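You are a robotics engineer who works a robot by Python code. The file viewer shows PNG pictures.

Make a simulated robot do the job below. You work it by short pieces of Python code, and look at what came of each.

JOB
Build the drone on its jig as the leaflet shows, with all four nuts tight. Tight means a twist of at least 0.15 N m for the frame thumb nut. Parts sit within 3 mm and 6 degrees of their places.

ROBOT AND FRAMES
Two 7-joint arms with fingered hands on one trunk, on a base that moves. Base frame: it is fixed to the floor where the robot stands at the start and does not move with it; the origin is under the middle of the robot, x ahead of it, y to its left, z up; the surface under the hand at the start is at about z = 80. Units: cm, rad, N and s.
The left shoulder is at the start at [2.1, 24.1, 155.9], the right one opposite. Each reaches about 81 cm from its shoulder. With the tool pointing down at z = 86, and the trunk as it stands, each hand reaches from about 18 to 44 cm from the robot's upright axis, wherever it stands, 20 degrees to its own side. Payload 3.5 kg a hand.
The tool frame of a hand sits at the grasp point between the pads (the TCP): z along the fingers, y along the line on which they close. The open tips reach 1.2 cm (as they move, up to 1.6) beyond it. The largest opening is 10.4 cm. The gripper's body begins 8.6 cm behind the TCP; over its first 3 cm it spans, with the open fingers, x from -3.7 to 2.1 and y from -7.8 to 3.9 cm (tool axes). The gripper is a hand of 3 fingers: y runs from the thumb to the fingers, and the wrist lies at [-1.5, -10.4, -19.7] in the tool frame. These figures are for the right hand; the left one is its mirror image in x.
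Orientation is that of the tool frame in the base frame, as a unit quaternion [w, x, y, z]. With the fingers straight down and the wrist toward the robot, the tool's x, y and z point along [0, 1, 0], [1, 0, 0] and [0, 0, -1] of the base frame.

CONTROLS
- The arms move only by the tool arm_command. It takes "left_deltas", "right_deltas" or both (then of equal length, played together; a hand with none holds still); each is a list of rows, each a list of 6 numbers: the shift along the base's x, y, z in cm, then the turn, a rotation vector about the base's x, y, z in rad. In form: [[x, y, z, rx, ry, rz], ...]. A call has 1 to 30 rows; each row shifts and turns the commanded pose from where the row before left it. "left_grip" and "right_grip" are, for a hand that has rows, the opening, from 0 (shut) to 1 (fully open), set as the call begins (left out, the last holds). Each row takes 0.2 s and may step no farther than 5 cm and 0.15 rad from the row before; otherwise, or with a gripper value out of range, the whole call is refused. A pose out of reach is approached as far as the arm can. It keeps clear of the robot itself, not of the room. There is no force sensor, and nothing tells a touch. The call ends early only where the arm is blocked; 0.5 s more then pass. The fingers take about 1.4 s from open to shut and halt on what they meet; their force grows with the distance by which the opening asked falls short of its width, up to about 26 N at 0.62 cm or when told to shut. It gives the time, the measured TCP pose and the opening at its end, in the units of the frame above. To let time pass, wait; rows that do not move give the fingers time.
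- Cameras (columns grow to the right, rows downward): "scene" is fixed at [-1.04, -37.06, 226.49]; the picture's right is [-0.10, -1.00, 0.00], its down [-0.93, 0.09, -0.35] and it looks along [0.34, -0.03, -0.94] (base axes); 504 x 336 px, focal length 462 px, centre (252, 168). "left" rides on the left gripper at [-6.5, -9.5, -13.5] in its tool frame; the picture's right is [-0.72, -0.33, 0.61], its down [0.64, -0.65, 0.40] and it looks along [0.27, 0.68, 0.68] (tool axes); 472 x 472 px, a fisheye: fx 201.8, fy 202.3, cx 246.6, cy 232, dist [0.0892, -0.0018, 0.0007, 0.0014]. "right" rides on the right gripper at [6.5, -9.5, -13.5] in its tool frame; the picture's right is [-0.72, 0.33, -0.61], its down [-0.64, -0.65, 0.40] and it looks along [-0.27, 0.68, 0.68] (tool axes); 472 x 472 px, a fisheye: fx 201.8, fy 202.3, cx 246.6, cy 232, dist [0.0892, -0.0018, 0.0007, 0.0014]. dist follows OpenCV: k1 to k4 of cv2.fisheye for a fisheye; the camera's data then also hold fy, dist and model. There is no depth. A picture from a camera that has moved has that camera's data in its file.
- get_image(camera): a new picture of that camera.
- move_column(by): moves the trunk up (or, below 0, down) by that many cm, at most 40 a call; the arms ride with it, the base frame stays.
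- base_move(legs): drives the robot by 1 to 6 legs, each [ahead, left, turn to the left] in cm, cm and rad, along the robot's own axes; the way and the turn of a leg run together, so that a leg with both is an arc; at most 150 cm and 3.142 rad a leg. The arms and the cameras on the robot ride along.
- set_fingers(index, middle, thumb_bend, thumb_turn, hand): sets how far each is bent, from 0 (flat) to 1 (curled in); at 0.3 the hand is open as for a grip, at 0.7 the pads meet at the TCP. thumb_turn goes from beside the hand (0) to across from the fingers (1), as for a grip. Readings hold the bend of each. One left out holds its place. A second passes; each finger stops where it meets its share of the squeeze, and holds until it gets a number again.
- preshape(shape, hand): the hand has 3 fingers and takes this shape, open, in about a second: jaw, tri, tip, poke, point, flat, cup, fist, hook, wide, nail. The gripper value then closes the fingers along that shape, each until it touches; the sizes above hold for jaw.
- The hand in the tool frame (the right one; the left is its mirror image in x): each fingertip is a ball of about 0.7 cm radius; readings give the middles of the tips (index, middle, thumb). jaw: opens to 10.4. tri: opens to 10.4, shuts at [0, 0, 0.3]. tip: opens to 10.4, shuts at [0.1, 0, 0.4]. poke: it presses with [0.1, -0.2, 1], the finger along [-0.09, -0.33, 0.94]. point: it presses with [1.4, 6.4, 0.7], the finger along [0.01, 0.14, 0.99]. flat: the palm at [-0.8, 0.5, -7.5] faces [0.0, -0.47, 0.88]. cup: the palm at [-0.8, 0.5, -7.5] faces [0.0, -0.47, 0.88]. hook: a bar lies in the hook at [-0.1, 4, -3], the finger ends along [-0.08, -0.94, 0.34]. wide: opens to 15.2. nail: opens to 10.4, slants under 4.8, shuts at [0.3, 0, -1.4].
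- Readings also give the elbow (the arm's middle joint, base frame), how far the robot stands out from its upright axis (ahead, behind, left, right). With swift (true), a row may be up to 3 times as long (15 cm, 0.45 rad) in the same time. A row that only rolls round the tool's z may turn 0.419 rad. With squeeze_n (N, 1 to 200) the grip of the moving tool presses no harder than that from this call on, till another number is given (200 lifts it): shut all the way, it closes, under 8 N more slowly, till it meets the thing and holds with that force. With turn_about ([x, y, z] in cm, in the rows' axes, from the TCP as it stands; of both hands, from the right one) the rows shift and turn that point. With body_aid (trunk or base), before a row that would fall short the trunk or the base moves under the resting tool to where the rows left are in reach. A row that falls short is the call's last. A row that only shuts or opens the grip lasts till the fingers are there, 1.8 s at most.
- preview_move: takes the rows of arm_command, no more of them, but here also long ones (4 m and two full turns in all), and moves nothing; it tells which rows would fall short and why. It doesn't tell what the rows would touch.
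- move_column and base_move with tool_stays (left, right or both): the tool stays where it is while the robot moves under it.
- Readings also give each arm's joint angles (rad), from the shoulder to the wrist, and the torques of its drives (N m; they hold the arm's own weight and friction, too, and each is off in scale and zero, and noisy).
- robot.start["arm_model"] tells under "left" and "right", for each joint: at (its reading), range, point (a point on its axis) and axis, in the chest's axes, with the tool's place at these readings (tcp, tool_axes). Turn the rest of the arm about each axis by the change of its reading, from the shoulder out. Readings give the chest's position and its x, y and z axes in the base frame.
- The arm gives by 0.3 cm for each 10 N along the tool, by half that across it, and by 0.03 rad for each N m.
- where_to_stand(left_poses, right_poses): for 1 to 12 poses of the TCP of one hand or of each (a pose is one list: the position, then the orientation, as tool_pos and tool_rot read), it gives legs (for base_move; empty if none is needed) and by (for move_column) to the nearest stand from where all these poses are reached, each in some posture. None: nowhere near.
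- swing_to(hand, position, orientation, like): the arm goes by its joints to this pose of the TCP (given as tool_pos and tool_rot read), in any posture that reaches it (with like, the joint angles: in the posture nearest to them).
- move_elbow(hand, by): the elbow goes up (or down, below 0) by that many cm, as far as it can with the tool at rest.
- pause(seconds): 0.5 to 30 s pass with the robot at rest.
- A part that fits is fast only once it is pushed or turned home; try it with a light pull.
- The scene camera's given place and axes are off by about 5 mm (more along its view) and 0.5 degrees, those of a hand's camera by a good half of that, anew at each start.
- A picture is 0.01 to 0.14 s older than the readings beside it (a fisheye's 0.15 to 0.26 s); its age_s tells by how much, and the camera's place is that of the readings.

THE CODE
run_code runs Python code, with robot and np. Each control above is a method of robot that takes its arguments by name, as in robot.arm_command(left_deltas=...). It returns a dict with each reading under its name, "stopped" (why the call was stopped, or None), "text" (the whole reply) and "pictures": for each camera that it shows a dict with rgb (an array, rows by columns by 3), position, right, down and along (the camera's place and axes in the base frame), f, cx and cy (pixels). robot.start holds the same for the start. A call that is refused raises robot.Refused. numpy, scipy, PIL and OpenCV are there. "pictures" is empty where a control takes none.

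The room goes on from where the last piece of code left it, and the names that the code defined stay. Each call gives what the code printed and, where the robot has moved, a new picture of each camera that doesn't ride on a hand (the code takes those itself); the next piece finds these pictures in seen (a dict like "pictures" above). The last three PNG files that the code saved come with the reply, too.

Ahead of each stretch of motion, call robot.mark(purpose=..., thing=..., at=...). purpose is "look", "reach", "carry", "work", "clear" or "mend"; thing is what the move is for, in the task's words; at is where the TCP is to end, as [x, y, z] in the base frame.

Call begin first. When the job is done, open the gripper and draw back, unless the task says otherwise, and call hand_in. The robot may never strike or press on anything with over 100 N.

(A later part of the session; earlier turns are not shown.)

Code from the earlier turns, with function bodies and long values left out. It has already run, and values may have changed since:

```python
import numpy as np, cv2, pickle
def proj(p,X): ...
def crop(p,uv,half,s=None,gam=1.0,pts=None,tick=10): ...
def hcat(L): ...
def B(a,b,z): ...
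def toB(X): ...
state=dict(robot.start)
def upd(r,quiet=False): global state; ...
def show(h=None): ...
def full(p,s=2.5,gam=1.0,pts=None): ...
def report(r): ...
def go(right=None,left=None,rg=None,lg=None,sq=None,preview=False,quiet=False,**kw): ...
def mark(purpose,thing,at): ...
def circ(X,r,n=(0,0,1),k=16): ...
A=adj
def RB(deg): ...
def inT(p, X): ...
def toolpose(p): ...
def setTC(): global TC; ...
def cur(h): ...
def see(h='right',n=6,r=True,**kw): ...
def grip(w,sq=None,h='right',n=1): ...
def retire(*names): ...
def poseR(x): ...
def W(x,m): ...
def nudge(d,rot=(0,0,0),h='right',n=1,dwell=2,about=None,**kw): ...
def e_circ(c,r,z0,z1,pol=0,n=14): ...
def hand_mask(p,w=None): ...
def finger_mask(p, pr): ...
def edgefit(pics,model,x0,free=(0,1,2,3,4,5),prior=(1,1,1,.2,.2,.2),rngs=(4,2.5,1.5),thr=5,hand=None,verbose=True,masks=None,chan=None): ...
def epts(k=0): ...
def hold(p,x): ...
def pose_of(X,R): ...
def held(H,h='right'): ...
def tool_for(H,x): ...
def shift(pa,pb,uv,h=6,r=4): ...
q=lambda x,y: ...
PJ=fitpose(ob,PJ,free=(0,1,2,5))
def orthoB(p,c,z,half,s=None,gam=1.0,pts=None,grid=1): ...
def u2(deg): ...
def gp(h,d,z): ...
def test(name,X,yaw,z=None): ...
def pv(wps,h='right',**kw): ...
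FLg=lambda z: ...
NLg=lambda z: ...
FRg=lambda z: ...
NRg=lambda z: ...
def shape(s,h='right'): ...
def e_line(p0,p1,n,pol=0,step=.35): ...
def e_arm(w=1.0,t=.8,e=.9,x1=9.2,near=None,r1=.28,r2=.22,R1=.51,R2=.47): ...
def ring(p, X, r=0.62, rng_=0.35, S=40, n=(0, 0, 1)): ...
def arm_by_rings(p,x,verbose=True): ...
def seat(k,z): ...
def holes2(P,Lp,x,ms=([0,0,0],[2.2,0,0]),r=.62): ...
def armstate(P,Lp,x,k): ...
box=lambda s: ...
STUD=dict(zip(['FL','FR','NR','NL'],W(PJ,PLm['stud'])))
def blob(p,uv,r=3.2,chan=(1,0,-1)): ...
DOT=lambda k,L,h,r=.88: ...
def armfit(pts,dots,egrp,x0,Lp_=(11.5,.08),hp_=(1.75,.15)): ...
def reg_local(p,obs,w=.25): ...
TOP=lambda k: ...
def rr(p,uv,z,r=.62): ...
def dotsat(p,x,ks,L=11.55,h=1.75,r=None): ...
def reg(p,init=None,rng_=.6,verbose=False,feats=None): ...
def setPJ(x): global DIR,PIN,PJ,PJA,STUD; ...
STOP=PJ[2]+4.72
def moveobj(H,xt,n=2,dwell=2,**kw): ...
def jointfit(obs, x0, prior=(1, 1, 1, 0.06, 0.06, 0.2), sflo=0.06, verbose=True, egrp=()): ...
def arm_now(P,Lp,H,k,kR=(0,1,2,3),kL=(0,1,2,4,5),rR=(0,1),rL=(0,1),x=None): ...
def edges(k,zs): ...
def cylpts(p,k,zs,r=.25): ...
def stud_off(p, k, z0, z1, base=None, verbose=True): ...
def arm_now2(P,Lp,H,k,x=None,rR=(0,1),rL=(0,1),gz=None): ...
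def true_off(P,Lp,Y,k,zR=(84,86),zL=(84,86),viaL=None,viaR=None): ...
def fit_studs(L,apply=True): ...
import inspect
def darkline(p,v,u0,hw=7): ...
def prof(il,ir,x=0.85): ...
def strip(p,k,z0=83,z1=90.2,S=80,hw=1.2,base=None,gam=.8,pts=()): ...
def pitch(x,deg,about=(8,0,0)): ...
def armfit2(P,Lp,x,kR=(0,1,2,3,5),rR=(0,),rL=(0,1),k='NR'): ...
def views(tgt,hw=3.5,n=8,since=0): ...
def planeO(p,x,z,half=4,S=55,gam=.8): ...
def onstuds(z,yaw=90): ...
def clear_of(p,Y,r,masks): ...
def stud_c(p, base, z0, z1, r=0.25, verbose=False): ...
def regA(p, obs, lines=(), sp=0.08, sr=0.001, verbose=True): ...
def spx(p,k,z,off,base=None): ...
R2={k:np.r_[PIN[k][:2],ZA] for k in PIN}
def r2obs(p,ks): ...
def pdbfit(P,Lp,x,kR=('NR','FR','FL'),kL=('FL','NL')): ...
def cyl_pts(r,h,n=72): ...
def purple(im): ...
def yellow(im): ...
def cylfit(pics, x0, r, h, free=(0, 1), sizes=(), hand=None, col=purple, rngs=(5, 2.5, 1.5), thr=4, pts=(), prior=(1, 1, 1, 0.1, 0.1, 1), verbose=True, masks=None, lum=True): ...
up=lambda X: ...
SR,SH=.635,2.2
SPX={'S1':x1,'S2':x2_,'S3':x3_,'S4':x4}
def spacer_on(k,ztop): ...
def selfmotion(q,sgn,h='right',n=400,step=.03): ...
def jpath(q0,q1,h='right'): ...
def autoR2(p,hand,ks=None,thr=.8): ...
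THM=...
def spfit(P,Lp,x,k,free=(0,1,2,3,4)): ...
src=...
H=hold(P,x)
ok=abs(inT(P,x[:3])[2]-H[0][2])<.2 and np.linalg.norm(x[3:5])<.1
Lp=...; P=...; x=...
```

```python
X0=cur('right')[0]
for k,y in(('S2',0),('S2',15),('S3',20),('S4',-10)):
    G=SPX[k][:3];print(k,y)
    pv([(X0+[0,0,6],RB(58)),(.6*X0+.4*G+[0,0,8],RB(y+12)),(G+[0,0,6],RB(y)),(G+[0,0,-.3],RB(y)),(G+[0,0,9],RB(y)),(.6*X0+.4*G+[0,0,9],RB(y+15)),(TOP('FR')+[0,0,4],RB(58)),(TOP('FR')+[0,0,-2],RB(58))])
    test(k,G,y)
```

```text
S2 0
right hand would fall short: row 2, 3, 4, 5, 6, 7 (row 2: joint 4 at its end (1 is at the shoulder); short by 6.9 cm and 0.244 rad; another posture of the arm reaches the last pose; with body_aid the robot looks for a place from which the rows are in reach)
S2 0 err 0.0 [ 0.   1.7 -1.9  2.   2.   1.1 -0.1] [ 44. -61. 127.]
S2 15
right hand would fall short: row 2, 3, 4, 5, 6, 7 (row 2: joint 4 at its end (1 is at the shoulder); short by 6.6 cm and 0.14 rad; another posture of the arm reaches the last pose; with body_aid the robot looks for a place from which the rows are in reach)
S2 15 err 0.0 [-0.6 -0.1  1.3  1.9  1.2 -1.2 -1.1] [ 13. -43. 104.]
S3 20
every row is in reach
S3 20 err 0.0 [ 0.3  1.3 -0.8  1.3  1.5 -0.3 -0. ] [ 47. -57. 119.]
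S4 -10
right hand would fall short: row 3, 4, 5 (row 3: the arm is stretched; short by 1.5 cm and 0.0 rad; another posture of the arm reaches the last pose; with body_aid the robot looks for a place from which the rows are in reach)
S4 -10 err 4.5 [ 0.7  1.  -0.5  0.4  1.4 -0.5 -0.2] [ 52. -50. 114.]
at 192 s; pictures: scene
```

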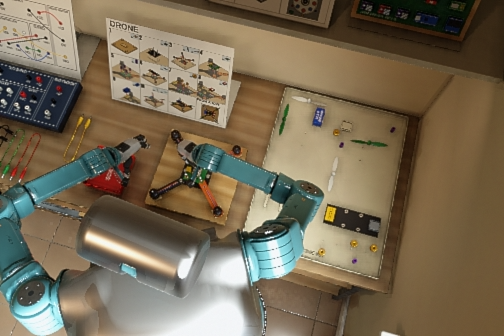

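```python
def release(thing,w=1.7,rise=(1.2,1.8),h='right',n0=1):
    X0,R0_=cur(h);mark('clear',thing,X0+[0,0,6])
    r=upd(robot.arm_command(**{h+'_deltas':[[0.]*6]*n0+[[0,0,z,0,0,0] for z in rise],h+'_grip':w/10.4}));report(r);return X0,R0_
def sp_hover(k,yaw,via,name):
    Rg=RB(yaw);G=SPX[k][:3]-Rg@[0,.16,-.35];mark('reach',name,G)
    go(right=via+[(G+[0,0,6.5],Rg),(G+[0,0,2.4],Rg)],v=4.5,w=.14,blend=2.5,rg=2.5/10.4)
    P=see();xs=cylfit([P],SPX[k],SR,SH,hand=P,free=(0,1,2),prior=(1,1,.1,1,1,1),rngs=(7,3,1.5));t=inT(P,xs[:3]);print('in tool',t);return P,xs,t
def sp_down(P,xs,t):
    X,R=toolpose(P);nudge(R@(t-[0,.16,-.35]),n=3)
    P=see();xs=cylfit([P],xs,SR,SH,hand=P,free=(0,1,2),prior=(1,1,.05,1,1,1));t=inT(P,xs[:3]);print('in tool',t,P['tips'][:,1]);return P,xs,t
X0,R0_=release('first purple spacer',n0=2)
P,xs,t=sp_hover('S3',20,[(X0+[0,0,5.5],R0_),(B(68,-22,92),RB(30))],'second purple spacer')
if len(cylfit.last[0][1])>20 and abs(t[:2]-[0,.16]).max()<.5:P,xs,t=sp_down(P,xs,t)
Lp=see('left')
hcat([crop(A(P),(235,270),50,gam=.8,s=7,pts=list(cylfit.last[0][1])+[xs[:3]]),crop(A(Lp),proj(A(Lp),PJ[:3]+[0,0,2]),50,gam=.7,s=7)]).save('a.png')
```

```text
right B [ 78.94  -46.981  84.58 ] rot/down [ 0.1  0.1 19.9] w 2.25 elbow [ 46.7 -57.9 119.4] q [0.124, 1.337, -0.567, 1.332, 1.412, -0.374, 0.042]
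t 197.9 chest [ 17.  -13.4 127.7] [8.36, -19.46, 0.132]
reg 128 4 med 0.44 [ 0.067 -0.013  0.073] [ 0.027 -0.03  -0.036]
B [ 79.15  -47.213  82.718] lean [0. 0.] r 0.635 h 2.20 n [32] med 0.11
in tool [-0.358  0.133  1.937]
few features 2
B [ 79.16  -47.267  82.721] lean [0. 0.] r 0.635 h 2.20 n [28] med 0.14
in tool [ 0.047  0.166 -0.383] [ 2.    1.93 -1.99]
at 199 s; pictures: scene, a.png
```

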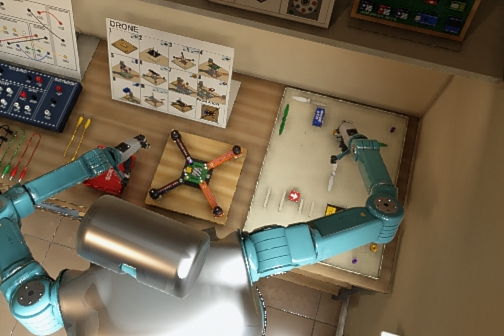

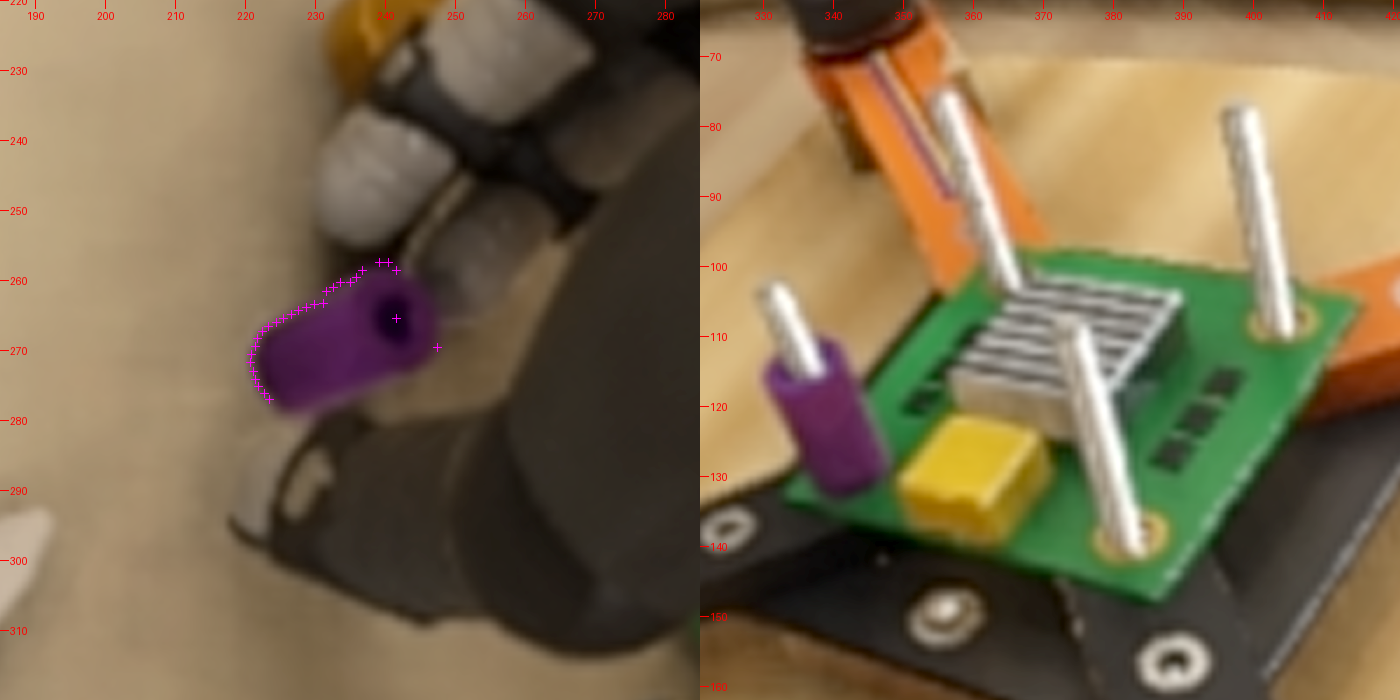

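```python
def sp_take(name,k):
    grip(0,4,n=4);mark('carry',name+' onto its stud',TOP(k)+[0,0,-1.8])
    nudge([0,0,1.6],n=2)
    P=see(r=False);X,R=toolpose(P)
    x=cylfit([P],up(X+R@[0.05,.05,-.35]),SR,SH,free=(0,1,2),prior=(.3,.3,.1,1,1,1),masks=[THM],rngs=(3,2,1.2));H=hold(P,x);print(H[0]);return P,H
def sp_carry(H,k,via,yaw=52):
    Rg=RB(yaw);Xg=np.r_[STUD[k][:2],STOP+SH+.45]-Rg@H[0]
    go(right=via+[(Xg+[0,0,2.5],Rg),(Xg,Rg)],v=4,w=.13)
    return sp_look(H,k)
def sp_look(H,k):
    P=see(r=False);Lp=see('left');regA(P,autoR2(P,P));x=spfit(P,Lp,held(H),k);print('in tool',inT(P,x[:3]))
    hcat([strip(P,k,84,92),strip(Lp,k,84,92),crop(A(P),(228,272),26,gam=.7,s=12,pts=list(cylfit.last[0][1])),crop(A(Lp),proj(A(Lp),x[:3]-[0,0,1.5]),22,gam=.7,s=12,pts=list(cylfit.last[-1][1]))]).save('a.png')
    return P,Lp,x
P,H=sp_take('second purple spacer','FR')
if len(cylfit.last[0][1])>18 and state['right_width']>.25:
    X0=cur('right')[0];P,Lp,x=sp_carry(H,'FR',[(X0+[0,0,8],RB(20)),(B(68,-22,93.5),RB(35))])
else: crop(A(P),(235,270),50,gam=.8,s=7).save('a.png')
```

```text
width 0.54 [[0.9, 0.8, 0.45], [-0.77, 0.76, 0.42], [0.09, -1.02, 0.31]] [0.69, 0.69, 0.67, 1.0] t 200.8
B [ 79.215 -47.284  84.285] lean [0. 0.] r 0.635 h 2.20 n [29] med 0.17
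[ 0.021  0.09  -0.404]
right B [58.448 -5.96  90.69 ] rot/down [ 0.1 -0.2 52.1] w 0.47 elbow [ 49.3 -42.5 105.6] q [0.522, 0.667, -0.852, 2.096, 0.431, -1.269, 0.606]
t 205.4 chest [ 17.  -13.4 127.6] [8.36, -19.46, 0.132]
r FL 0.96 r FR 0.86 r NR 0.87 r NL 0.84 regA 132 [-0.03  0.04 -0.02] [-0.01 -0.    0.02] res [-1.3 -1.2  0.4  0.  -0.2 -0.   0.3  0.5]
B [58.433 -5.876 90.977] lean [-0.4 -0.3] r 0.635 h 2.20 n [29, 41] med 0.25
top [-0.12  0.02  2.7 ] bottom [-0.1   0.03  0.5 ]
in tool [ 0.008  0.092 -0.35 ]
at 205 s; pictures: scene, a.png
```

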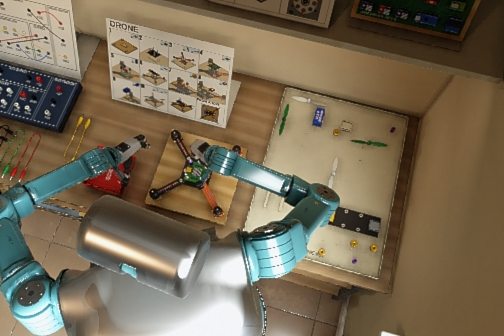

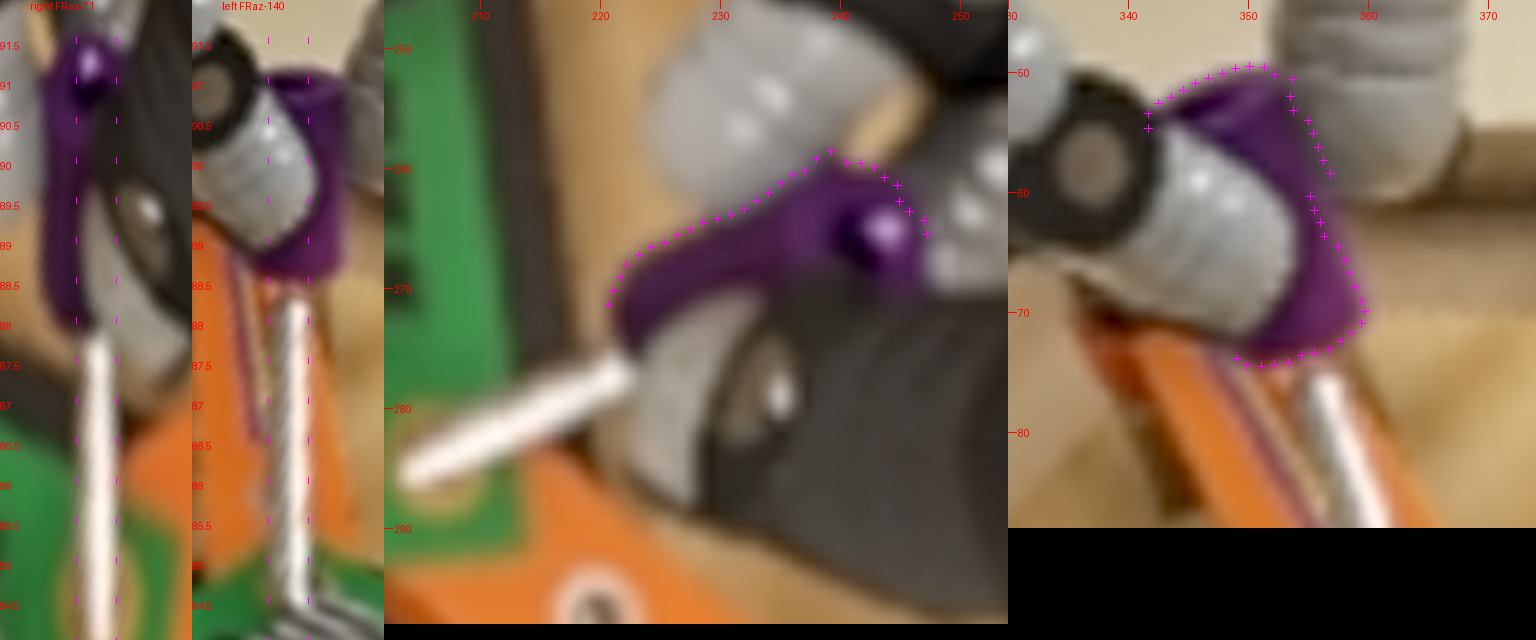

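```python
def sp_thread(P,x,k,e):
    H=hold(P,x)
    r=upd(robot.arm_command(right_deltas=[[*B(-e[0],-e[1],-.1),0,0,0],[0,0,-.2,0,0,0],[0,0,-.3,0,0,0],[0,0,-.35,0,0,0],[0,0,-.35,0,0,0],[0.]*6,[0.]*6]));report(r)
    P,Lp,x=sp_look(H,k)
    ok=abs(inT(P,x[:3])[2]-H[0][2])<.25 and np.linalg.norm(x[3:5])<.1 and x[2]-SH<STOP-.4
    print('ok',ok)
    if ok:
        nudge([0,0,86.83-x[2]],n=4);P,Lp,x=sp_look(H,k)
    return P,Lp,x
P,Lp,x=sp_thread(P,x,'FR',(-.085,.04))
```

```text
r FL 0.95 r NR 0.91 r NL 0.85 regA 134 [ 0.03  0.05 -0.07] [-0.   -0.    0.02] res [-0.8 -1.4  0.   0.   0.4  0.3]
B [58.581 -5.918 89.555] lean [-2.3 -1.1] r 0.635 h 2.20 n [27, 34] med 0.29
top [ 0.03 -0.02  1.27] bottom [ 0.12  0.02 -0.92]
in tool [ 0.019  0.065 -0.364]
ok True
r NR 0.94 r NL 0.87 regA 136 [-0.05  0.03 -0.06] [-0.   -0.   -0.01] res [-0.2 -0.1  0.1  0.1]
B [58.476 -5.941 86.941] lean [-9.8 -1.5] r 0.635 h 2.20 n [15, 22] med 0.17
top [-0.08 -0.04 -1.34] bottom [ 0.3   0.01 -3.51]
in tool [ 0.102  0.005 -0.404]
at 208 s; pictures: scene, a.png
```

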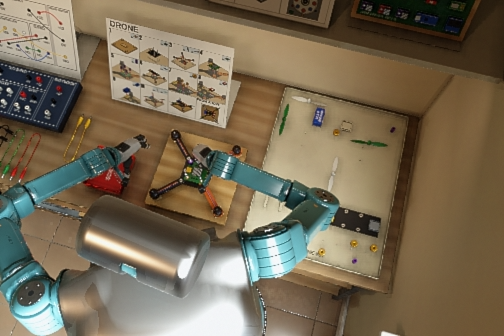

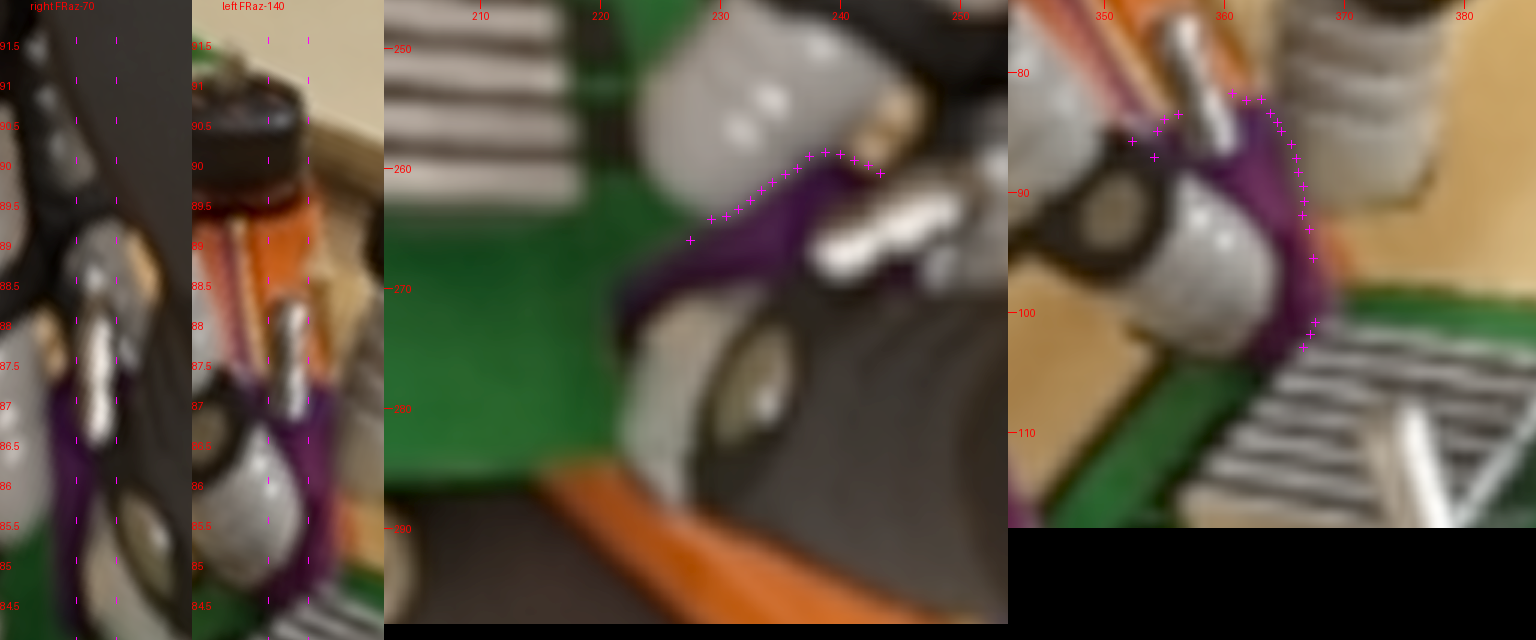

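```python
X0,R0_=release('second purple spacer',n0=2)
mark('reach','third purple spacer',SPX['S4'][:3]-[0,0,.35])
go(right=[(X0+[0,0,5.5],R0_),(B(70,-28,94),RB(22)),(B(86,-61,96),RB(-10))],v=4.5,w=.14,rg=2.5/10.4,dwell=0)
r=upd(robot.move_column(by=-6,tool_stays='left'));report(r);show()
Rg=RB(-10);G=SPX['S4'][:3]-Rg@[0,.16,-.35]
go(right=[(G+[0,0,5],Rg),(G+[0,0,2.4],Rg)],v=3,blend=1.5)
P=see();xs=cylfit([P],SPX['S4'],SR,SH,hand=P,free=(0,1,2),prior=(1,1,.1,1,1,1),rngs=(7,3,1.5));t=inT(P,xs[:3]);print('in tool',t)
if len(cylfit.last[0][1])>20 and abs(t[:2]-[0,.16]).max()<.5:P,xs,t=sp_down(P,xs,t)
Lp=see('left')
hcat([crop(A(P),(235,270),50,gam=.6,s=7,pts=list(cylfit.last[0][1])+[xs[:3]]),crop(A(Lp),proj(A(Lp),PJ[:3]+[0,0,2]),50,gam=.7,s=7)]).save('a.png')
```

```text
right B [ 85.831 -61.056  95.79 ] rot/down [ -0.    0.6 -10. ] w 2.47 elbow [ 48.2 -57.2 120.5] q [0.328, 1.333, -0.297, 0.962, 1.281, -0.78, 0.199]
t 214.2 chest [ 17.  -13.5 127.8] [8.36, -19.46, 0.132]
left B [54.643 15.866 86.56 ] rot/down [  0.1   0.1 -12. ] w 10.34 elbow [ 22.7  34.9 113.2] q [1.381, 0.649, -1.669, 1.808, 0.85, -0.819, 0.696]
right B [ 85.984 -61.062  90.01 ] rot/down [-0.2  0.3 -9.9] w 2.47 elbow [ 48.1 -56.9 113.2] q [0.122, 1.297, 0.049, 1.038, 1.187, -0.845, 0.195]
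t 215.9 chest [ 18.4 -12.7 121.5] [8.36, -19.46, 0.132]
right B [ 89.07  -62.908  84.55 ] rot/down [  0.   0. -10.] w 2.47 elbow [ 54.6 -49.7 111.1] q [0.803, 1.035, -0.148, 0.368, 1.075, -0.766, -0.339]
t 217.5 chest [ 18.4 -12.8 121.7] [8.36, -19.46, 0.132]
few features 0
B [ 89.26  -62.994  82.583] lean [0. 0.] r 0.635 h 2.20 n [37] med 0.07
in tool [-0.075  0.243  1.974]
!! right hand out of reach, approached as far as the arm can: row 2 (row 2: the arm is stretched; short by 0.8 cm and 0.0 rad)
few features 0
B [ 89.123 -63.038  82.567] lean [0. 0.] r 0.635 h 2.20 n [34] med 0.07
in tool [-0.207  0.184  1.128] [ 1.83  1.91 -1.98]
at 218 s; pictures: scene, a.png
```

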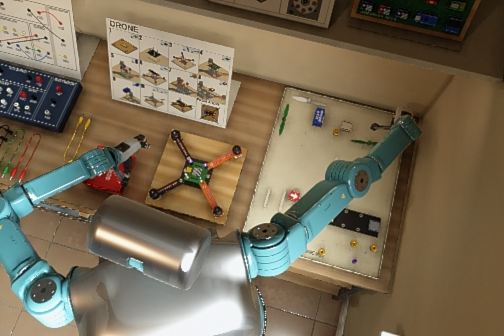

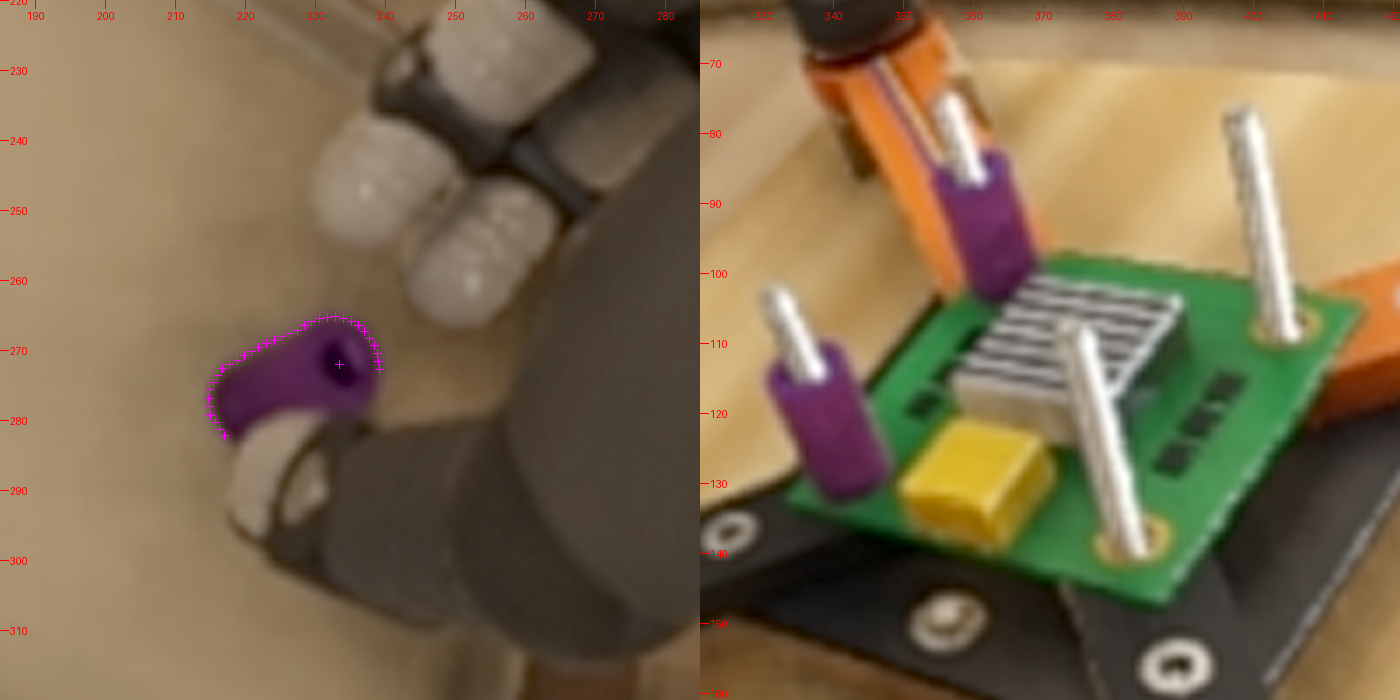

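```python
r=upd(robot.move_column(by=-4,tool_stays='both'));report(r);show('right')
P=see();xs=cylfit([P],xs,SR,SH,hand=P,free=(0,1,2),prior=(1,1,.05,1,1,1));t=inT(P,xs[:3]);print('in tool',t)
P,xs,t=sp_down(P,xs,t);show('right')
crop(A(P),(235,270),50,gam=.6,s=7,pts=list(cylfit.last[0][1])+[xs[:3]]).save('a.png')
```

```text
!! right hand out of reach, approached as far as the arm can: row 1
right B [ 89.052 -62.862  83.74 ] rot/down [  0.   0. -10.] w 2.47 elbow [ 57.  -47.  113.4] q [1.084, 0.988, -0.202, 0.04, 1.075, -0.698, -0.579]
t 219.3 chest [ 18.5 -12.6 121.3] [8.36, -19.46, 0.132]
few features 0
B [ 89.18  -63.032  82.556] lean [0. 0.] r 0.635 h 2.20 n [35] med 0.06
in tool [-0.157  0.218  1.127]
few features 0
B [ 89.34  -62.934  82.565] lean [0. 0.] r 0.635 h 2.20 n [26] med 0.06
in tool [-0.303  0.46   0.082] [ 1.83  1.91 -1.98]
right B [ 88.889 -62.603  82.72 ] rot/down [ 0.3  0.1 -9.9] w 2.47 elbow [ 55.2 -49.2 110.6] q [0.874, 1.009, -0.182, 0.257, 1.115, -0.73, -0.426]
t 220.6 chest [ 18.5 -12.8 121.2] [8.36, -19.46, 0.132]
at 221 s; pictures: scene, a.png
```

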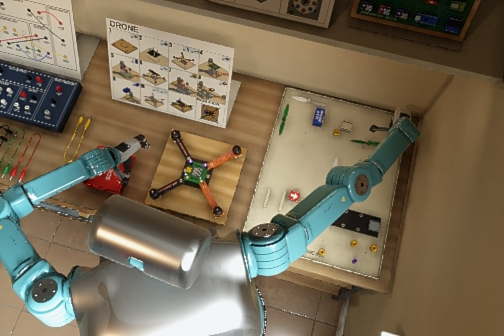

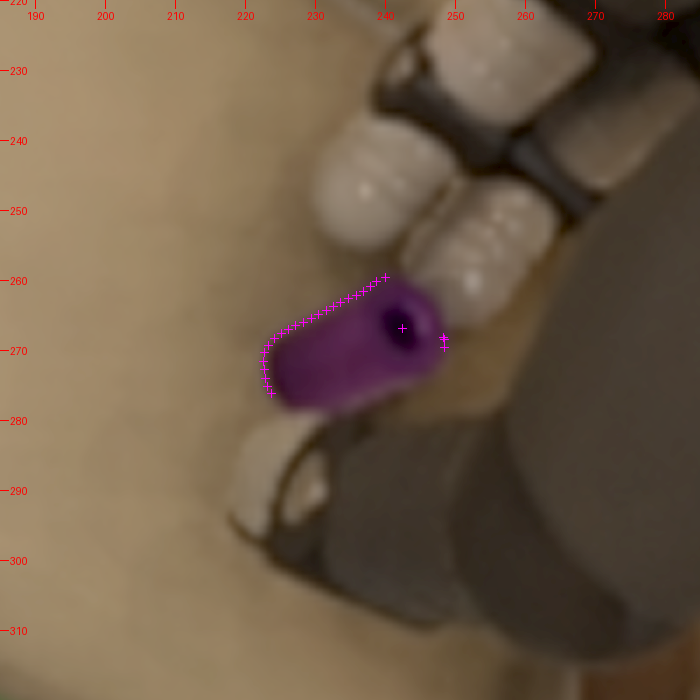

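```python
r=upd(robot.move_column(by=-3.5,tool_stays='both'));report(r);show('right')
P=see();xs=cylfit([P],xs,SR,SH,hand=P,free=(0,1,2),prior=(1,1,.05,1,1,1));t=inT(P,xs[:3]);print('in tool',t)
if state['right_joint angles'][3]>.45:
    X,R=toolpose(P);nudge(R@(t-[0,.16,-.35]),n=2)
    P=see();xs=cylfit([P],xs,SR,SH,hand=P,free=(0,1,2),prior=(1,1,.05,1,1,1));t=inT(P,xs[:3]);print('in tool',t);show('right')
crop(A(P),(235,270),50,gam=.6,s=7,pts=list(cylfit.last[0][1])+[xs[:3]]).save('a.png')
```

```text
!! right hand out of reach, approached as far as the arm can: row 1
right B [ 88.895 -62.59   82.73 ] rot/down [ 0.4  0.2 -9.9] w 2.47 elbow [ 55.2 -49.2 110.6] q [0.876, 1.009, -0.182, 0.257, 1.115, -0.73, -0.426]
t 221.0 chest [ 18.5 -12.8 121.2] [8.36, -19.46, 0.132]
few features 0
B [ 89.317 -62.936  82.585] lean [0. 0.] r 0.635 h 2.20 n [26] med 0.12
in tool [-0.325  0.442  0.061]
at 221 s; pictures: scene, a.png
```

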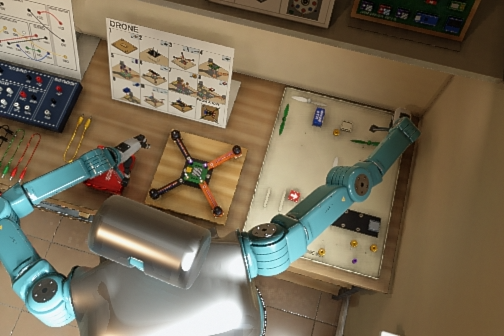

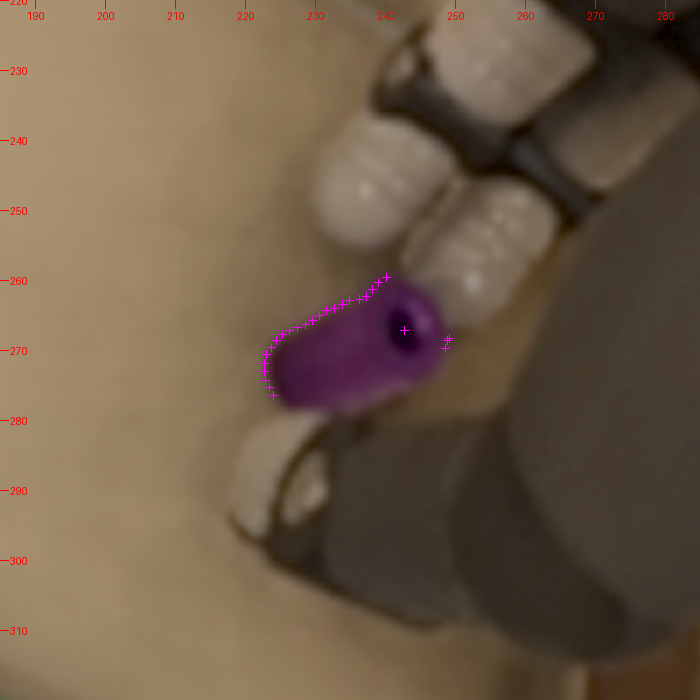

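```python
nudge([0,0,0],rot=(0,0,np.radians(-18)),n=3);show('right')
P=see();xs=cylfit([P],xs,SR,SH,hand=P,free=(0,1,2),prior=(1,1,.05,1,1,1));t=inT(P,xs[:3]);print('in tool',t)
crop(A(P),(235,270),50,gam=.6,s=7,pts=list(cylfit.last[0][1])+[xs[:3]]).save('a.png')
```

```text
right B [ 89.03  -62.581  82.66 ] rot/down [  0.3  -0.2 -27.9] w 2.47 elbow [ 53.3 -50.5 109.2] q [0.66, 1.054, -0.267, 0.593, 0.833, -0.766, 0.377]
t 222.1 chest [ 18.5 -12.8 121.2] [8.36, -19.46, 0.132]
few features 1
B [ 89.304 -62.913  82.593] lean [0. 0.] r 0.635 h 2.20 n [23] med 0.16
in tool [-0.212  0.47   0.011]
at 222 s; pictures: scene, a.png
```

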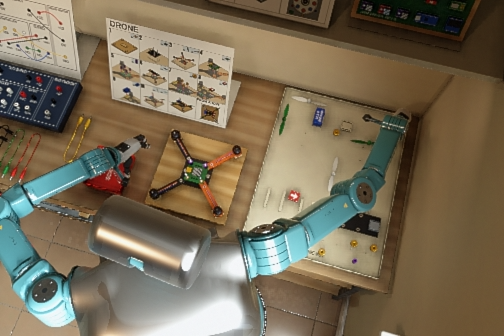

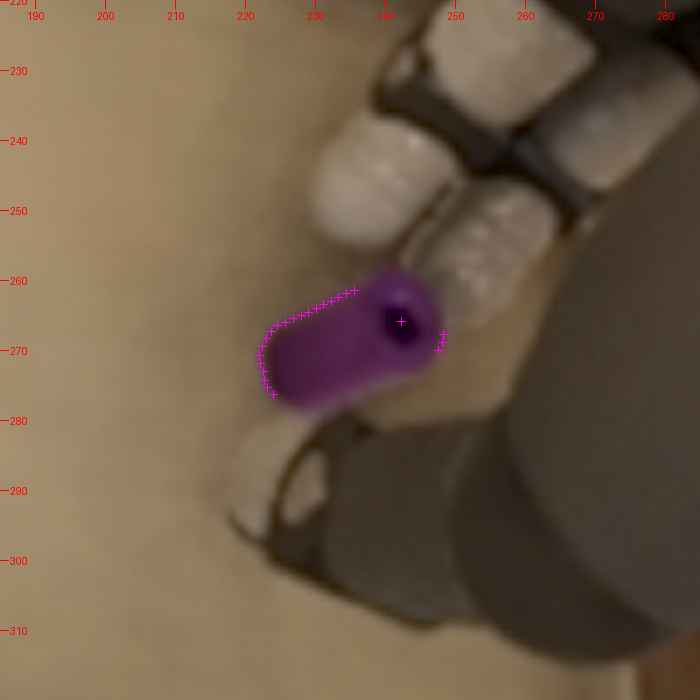

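```python
X,R=toolpose(P);nudge(R@(t-[0,.16,-.35]),n=1);show('right')
P=see();xs=cylfit([P],xs,SR,SH,hand=P,free=(0,1,2),prior=(1,1,.05,1,1,1));t=inT(P,xs[:3]);print('in tool',t)
if abs(t[:2]-[0,.16]).max()<.13:
    P,H=sp_take('third purple spacer','NR')
crop(A(P),(235,270),50,gam=.6,s=7,pts=list(cylfit.last[0][1])).save('a.png')
```

```text
right B [ 89.063 -62.89   82.2  ] rot/down [  0.2  -0.1 -27.8] w 2.47 elbow [ 53.8 -49.8 109. ] q [0.726, 1.028, -0.274, 0.499, 0.838, -0.738, 0.302]
t 222.8 chest [ 18.5 -12.8 121.2] [8.36, -19.46, 0.132]
few features 1
B [ 89.2   -62.84   82.573] lean [0. 0.] r 0.635 h 2.20 n [25] med 0.13
in tool [ 0.097  0.058 -0.475]
width 0.04 [[0.9, 0.58, 0.43], [-0.93, 0.8, 0.39], [0.04, -1.22, 0.26]] [0.68, 0.69, 0.68, 1.0] t 224.6
B [ 89.092 -63.091  84.122] lean [0. 0.] r 0.635 h 2.20 n [14] med 0.18
[-0.116  0.093 -0.362]
at 226 s; pictures: scene, a.png
```

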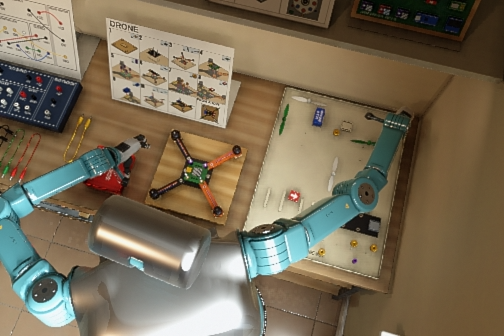

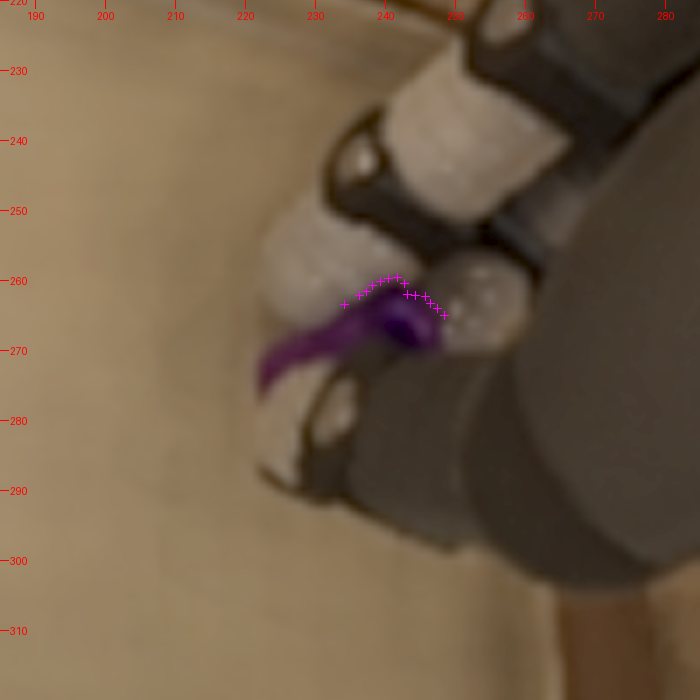

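```python
r=upd(robot.move_column(by=12,tool_stays='left'));report(r);show()
P=see(r=False);X,R=toolpose(P);print(P['tips'])
crop(A(P),(235,270),50,gam=.6,s=7).save('a.png')
X0=cur('right')[0]
pv([(B(70,-30,95),RB(15)),(TOP('NR')+[0,0,5],RB(50)),(TOP('NR')+[0,0,-2],RB(50))])
```

```text
!! right hand out of reach, approached as far as the arm can: row 1
left B [54.593 15.943 86.22 ] rot/down [  0.    0.3 -12. ] w 10.34 elbow [ 22.6  31.4 117.8] q [1.185, 0.529, -1.738, 1.501, 0.782, -0.602, 0.644]
right B [ 89.256 -62.944  93.02 ] rot/down [  0.2  -0.1 -27.8] w 0.08 elbow [ 54.8 -48.1 120.6] q [0.909, 0.962, -0.298, 0.281, 0.75, -0.719, 0.18]
t 227.6 chest [ 16.5 -13.7 130.4] [8.36, -19.46, 0.132]
[[ 0.98  0.46  0.41]
 [-0.93  0.8   0.39]
 [ 0.04 -1.22  0.26]]
every row is in reach
at 228 s; pictures: scene, a.png
```

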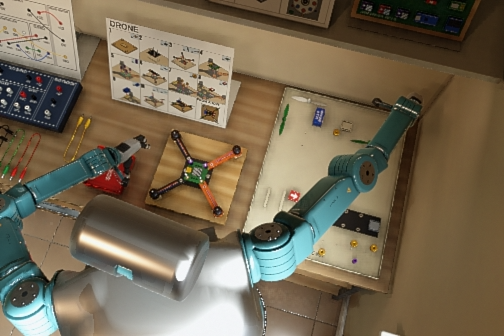

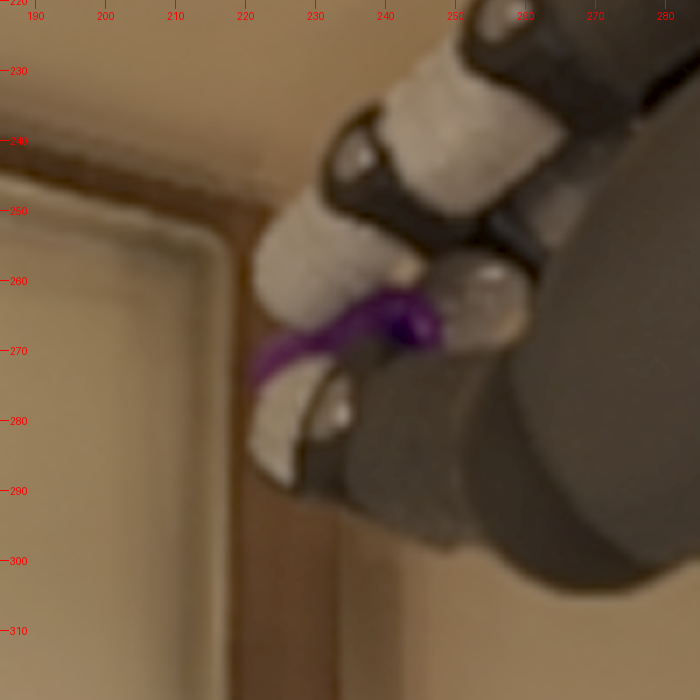

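```python
H=(np.array([-.14,-.02,-.4]),H[1])
P,Lp,x=sp_carry(H,'NR',[(B(70,-30,95),RB(15))],yaw=45);print(P['tips'])
```

```text
right B [53.67  -5.791 90.53 ] rot/down [ 0.2 -0.3 45. ] w 0.09 elbow [ 44.4 -41.8 104.8] q [0.339, 0.546, -0.853, 2.14, 0.161, -1.358, 0.726]
t 232.1 chest [ 16.5 -13.7 130.3] [8.36, -19.46, 0.132]
r NR 0.84 regA 148 [-0.07 -0.01 -0.03] [ 0.  0. -0.] res [-0.1  0. ]
B [53.787 -5.742 90.882] lean [1.7 5.9] r 0.635 h 2.20 n [15, 27] med 0.17
top [0.04 0.14 2.6 ] bottom [-0.03 -0.08  0.41]
in tool [-0.11   0.157 -0.465]
[[ 0.98  0.46  0.41]
 [-0.8   0.7   0.35]
 [ 0.1  -1.3   0.33]]
at 232 s; pictures: scene, a.png
```

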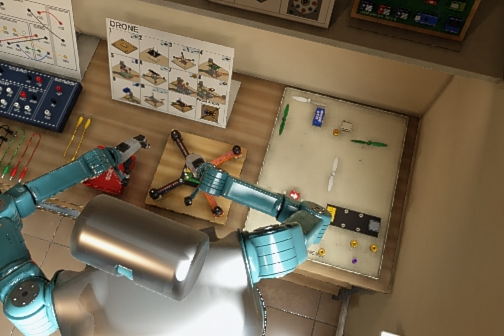

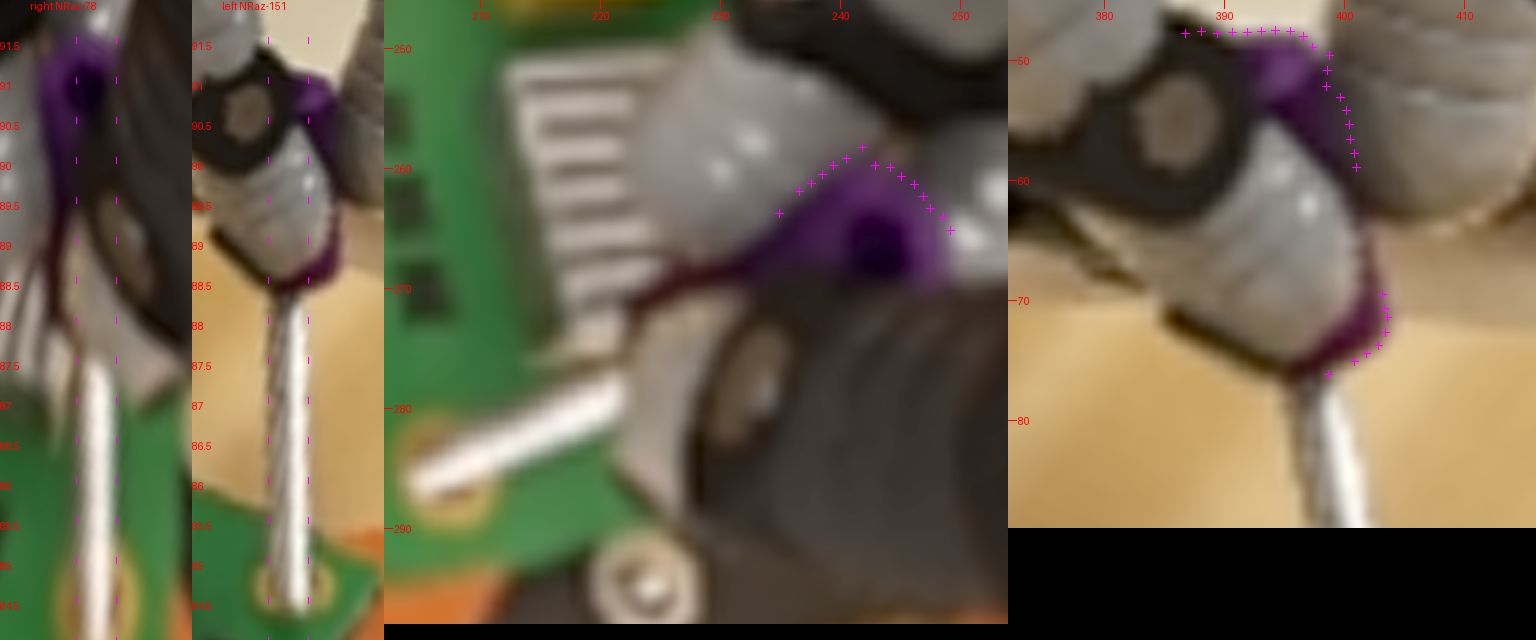

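```python
H=hold(P,x)
nudge(B(.02,.03,0),rot=B(np.radians(3.8),np.radians(-.8),0),about=W(x,[0,0,-SH])-cur('right')[0],dwell=1)
r=upd(robot.arm_command(right_deltas=[[0,0,-.2,0,0,0],[0,0,-.3,0,0,0],[0,0,-.35,0,0,0],[0,0,-.35,0,0,0],[0.]*6,[0.]*6]));report(r)
P,Lp,x=sp_look(H,'NR');print(H[0],P['tips']);show('right')
```

```text
r NL 0.85 regA 150 [-0.02 -0.   -0.01] [-0.  0.  0.] res [-0.  0.]
B [53.818 -5.864 89.911] lean [-0.   1.9] r 0.635 h 2.20 n [14, 24] med 0.19
top [0.07 0.02 1.63] bottom [ 0.07 -0.05 -0.57]
in tool [-0.071  0.09  -0.496]
[-0.11   0.157 -0.465] [[ 0.93  0.42  0.4 ]
 [-0.8   0.7   0.35]
 [ 0.   -1.19  0.35]]
right B [53.697 -5.888 89.49 ] rot/down [ 3.1 -2.1 44.9] w 0.17 elbow [ 43.5 -42.9 104.8] q [0.284, 0.574, -0.843, 2.131, 0.122, -1.243, 0.747]
t 234.1 chest [ 16.5 -13.7 130.3] [8.36, -19.46, 0.132]
at 234 s; pictures: scene, a.png
```

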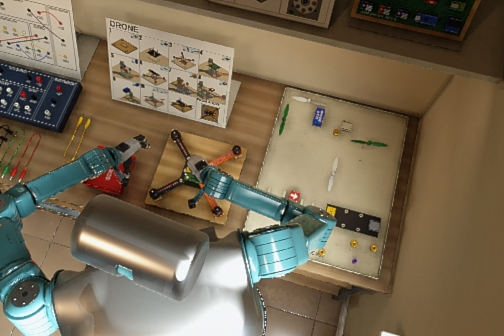

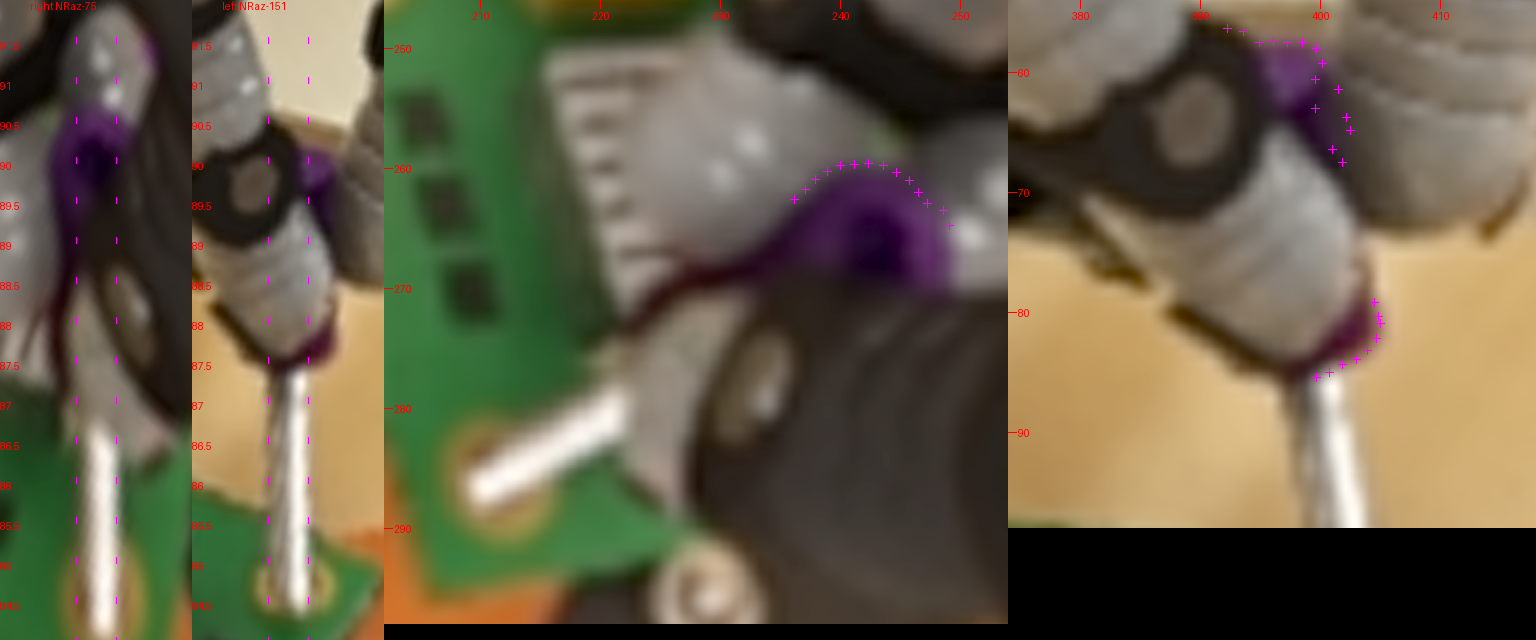

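```python
nudge([0,0,87.05-x[2]],n=4);P,Lp,x=sp_look(H,'NR');show('right')
X0=cur('right')[0];G=SPX['S2'][:3]
for y,mid in((10,B(60,-35,91)),(25,B(58,-35,91)),(0,B(62,-38,90))):
    print(y);pv([(X0+[0,0,5.5],RB(45)),(mid,RB(y+15)),(G+B(4,0,7),RB(y)),(G+[0,0,-.3],RB(y)),(G+B(4,0,8),RB(y)),(mid+[0,0,1],RB(y+15)),(TOP('NL')+[0,0,4.5],RB(45)),(TOP('NL')+[0,0,-2],RB(45))])
```

```text
r NL 0.83 regA 152 [-0.03  0.06  0.02] [0. 0. 0.] res [-0.  -0.1]
B [53.9   -5.863 86.954] lean [0.7 2.5] r 0.635 h 2.20 n [9, 10] med 0.09
top [ 0.15  0.02 -1.33] bottom [ 0.12 -0.07 -3.53]
in tool [-0.113  0.145 -0.488]
right B [53.727 -5.994 86.47 ] rot/down [ 3.1 -1.9 44.9] w 0.17 elbow [ 42.6 -43.3 104.3] q [0.251, 0.562, -0.857, 2.046, 0.082, -1.147, 0.75]
t 235.4 chest [ 16.5 -13.7 130.3] [8.36, -19.46, 0.132]
10
every row is in reach
25
every row is in reach
0
every row is in reach
at 235 s; pictures: scene, a.png
```

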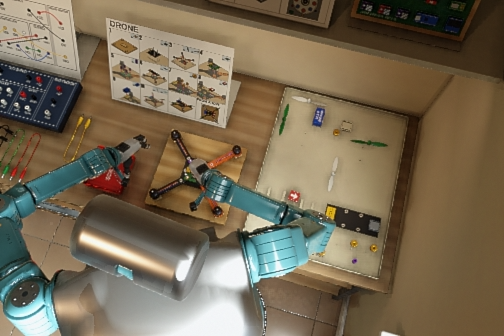

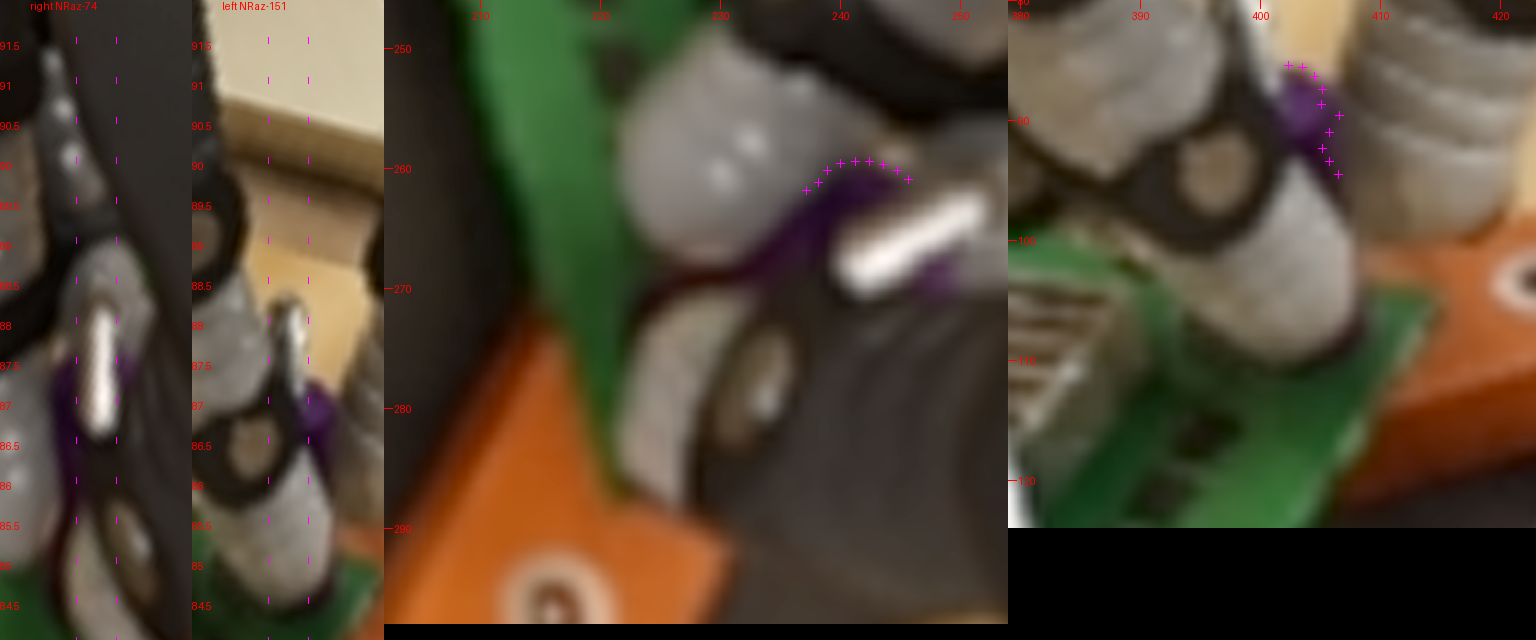

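```python
X0,R0_=release('third purple spacer',n0=1,rise=(.6,2.0))
P,xs,t=sp_hover('S2',10,[(X0+[0,0,5.5],RB(45)),(B(60,-35,91),RB(25)),(SPX['S2'][:3]+B(5,0,8),RB(10))],'fourth purple spacer')
Lp=see('left')
hcat([full(A(P),1.6,.8),crop(A(Lp),proj(A(Lp),PJ[:3]+[0,0,2]),50,gam=.7,s=7)]).save('a.png')
orthoB(P,(45,-56),81.5,11,s=40).save('b.png')
```

```text
right B [ 41.977 -58.792  84.69 ] rot/down [ 0.2 -0.4 10.1] w 2.24 elbow [ 43.2 -61.2 129.7] q [0.14, 1.646, -2.04, 1.904, -1.237, -1.1, 2.99]
t 241.7 chest [ 16.6 -13.8 130.3] [8.36, -19.46, 0.132]
reg 154 4 med 0.12 [-0.153 -0.039 -0.02 ] [-0.014 -0.032 -0.01 ]
B [ 42.07  -58.907  82.51 ] lean [0. 0.] r 0.635 h 2.20 n [35] med 0.07
in tool [-0.182  0.188  2.102]
at 242 s; pictures: scene, a.png, b.png
```

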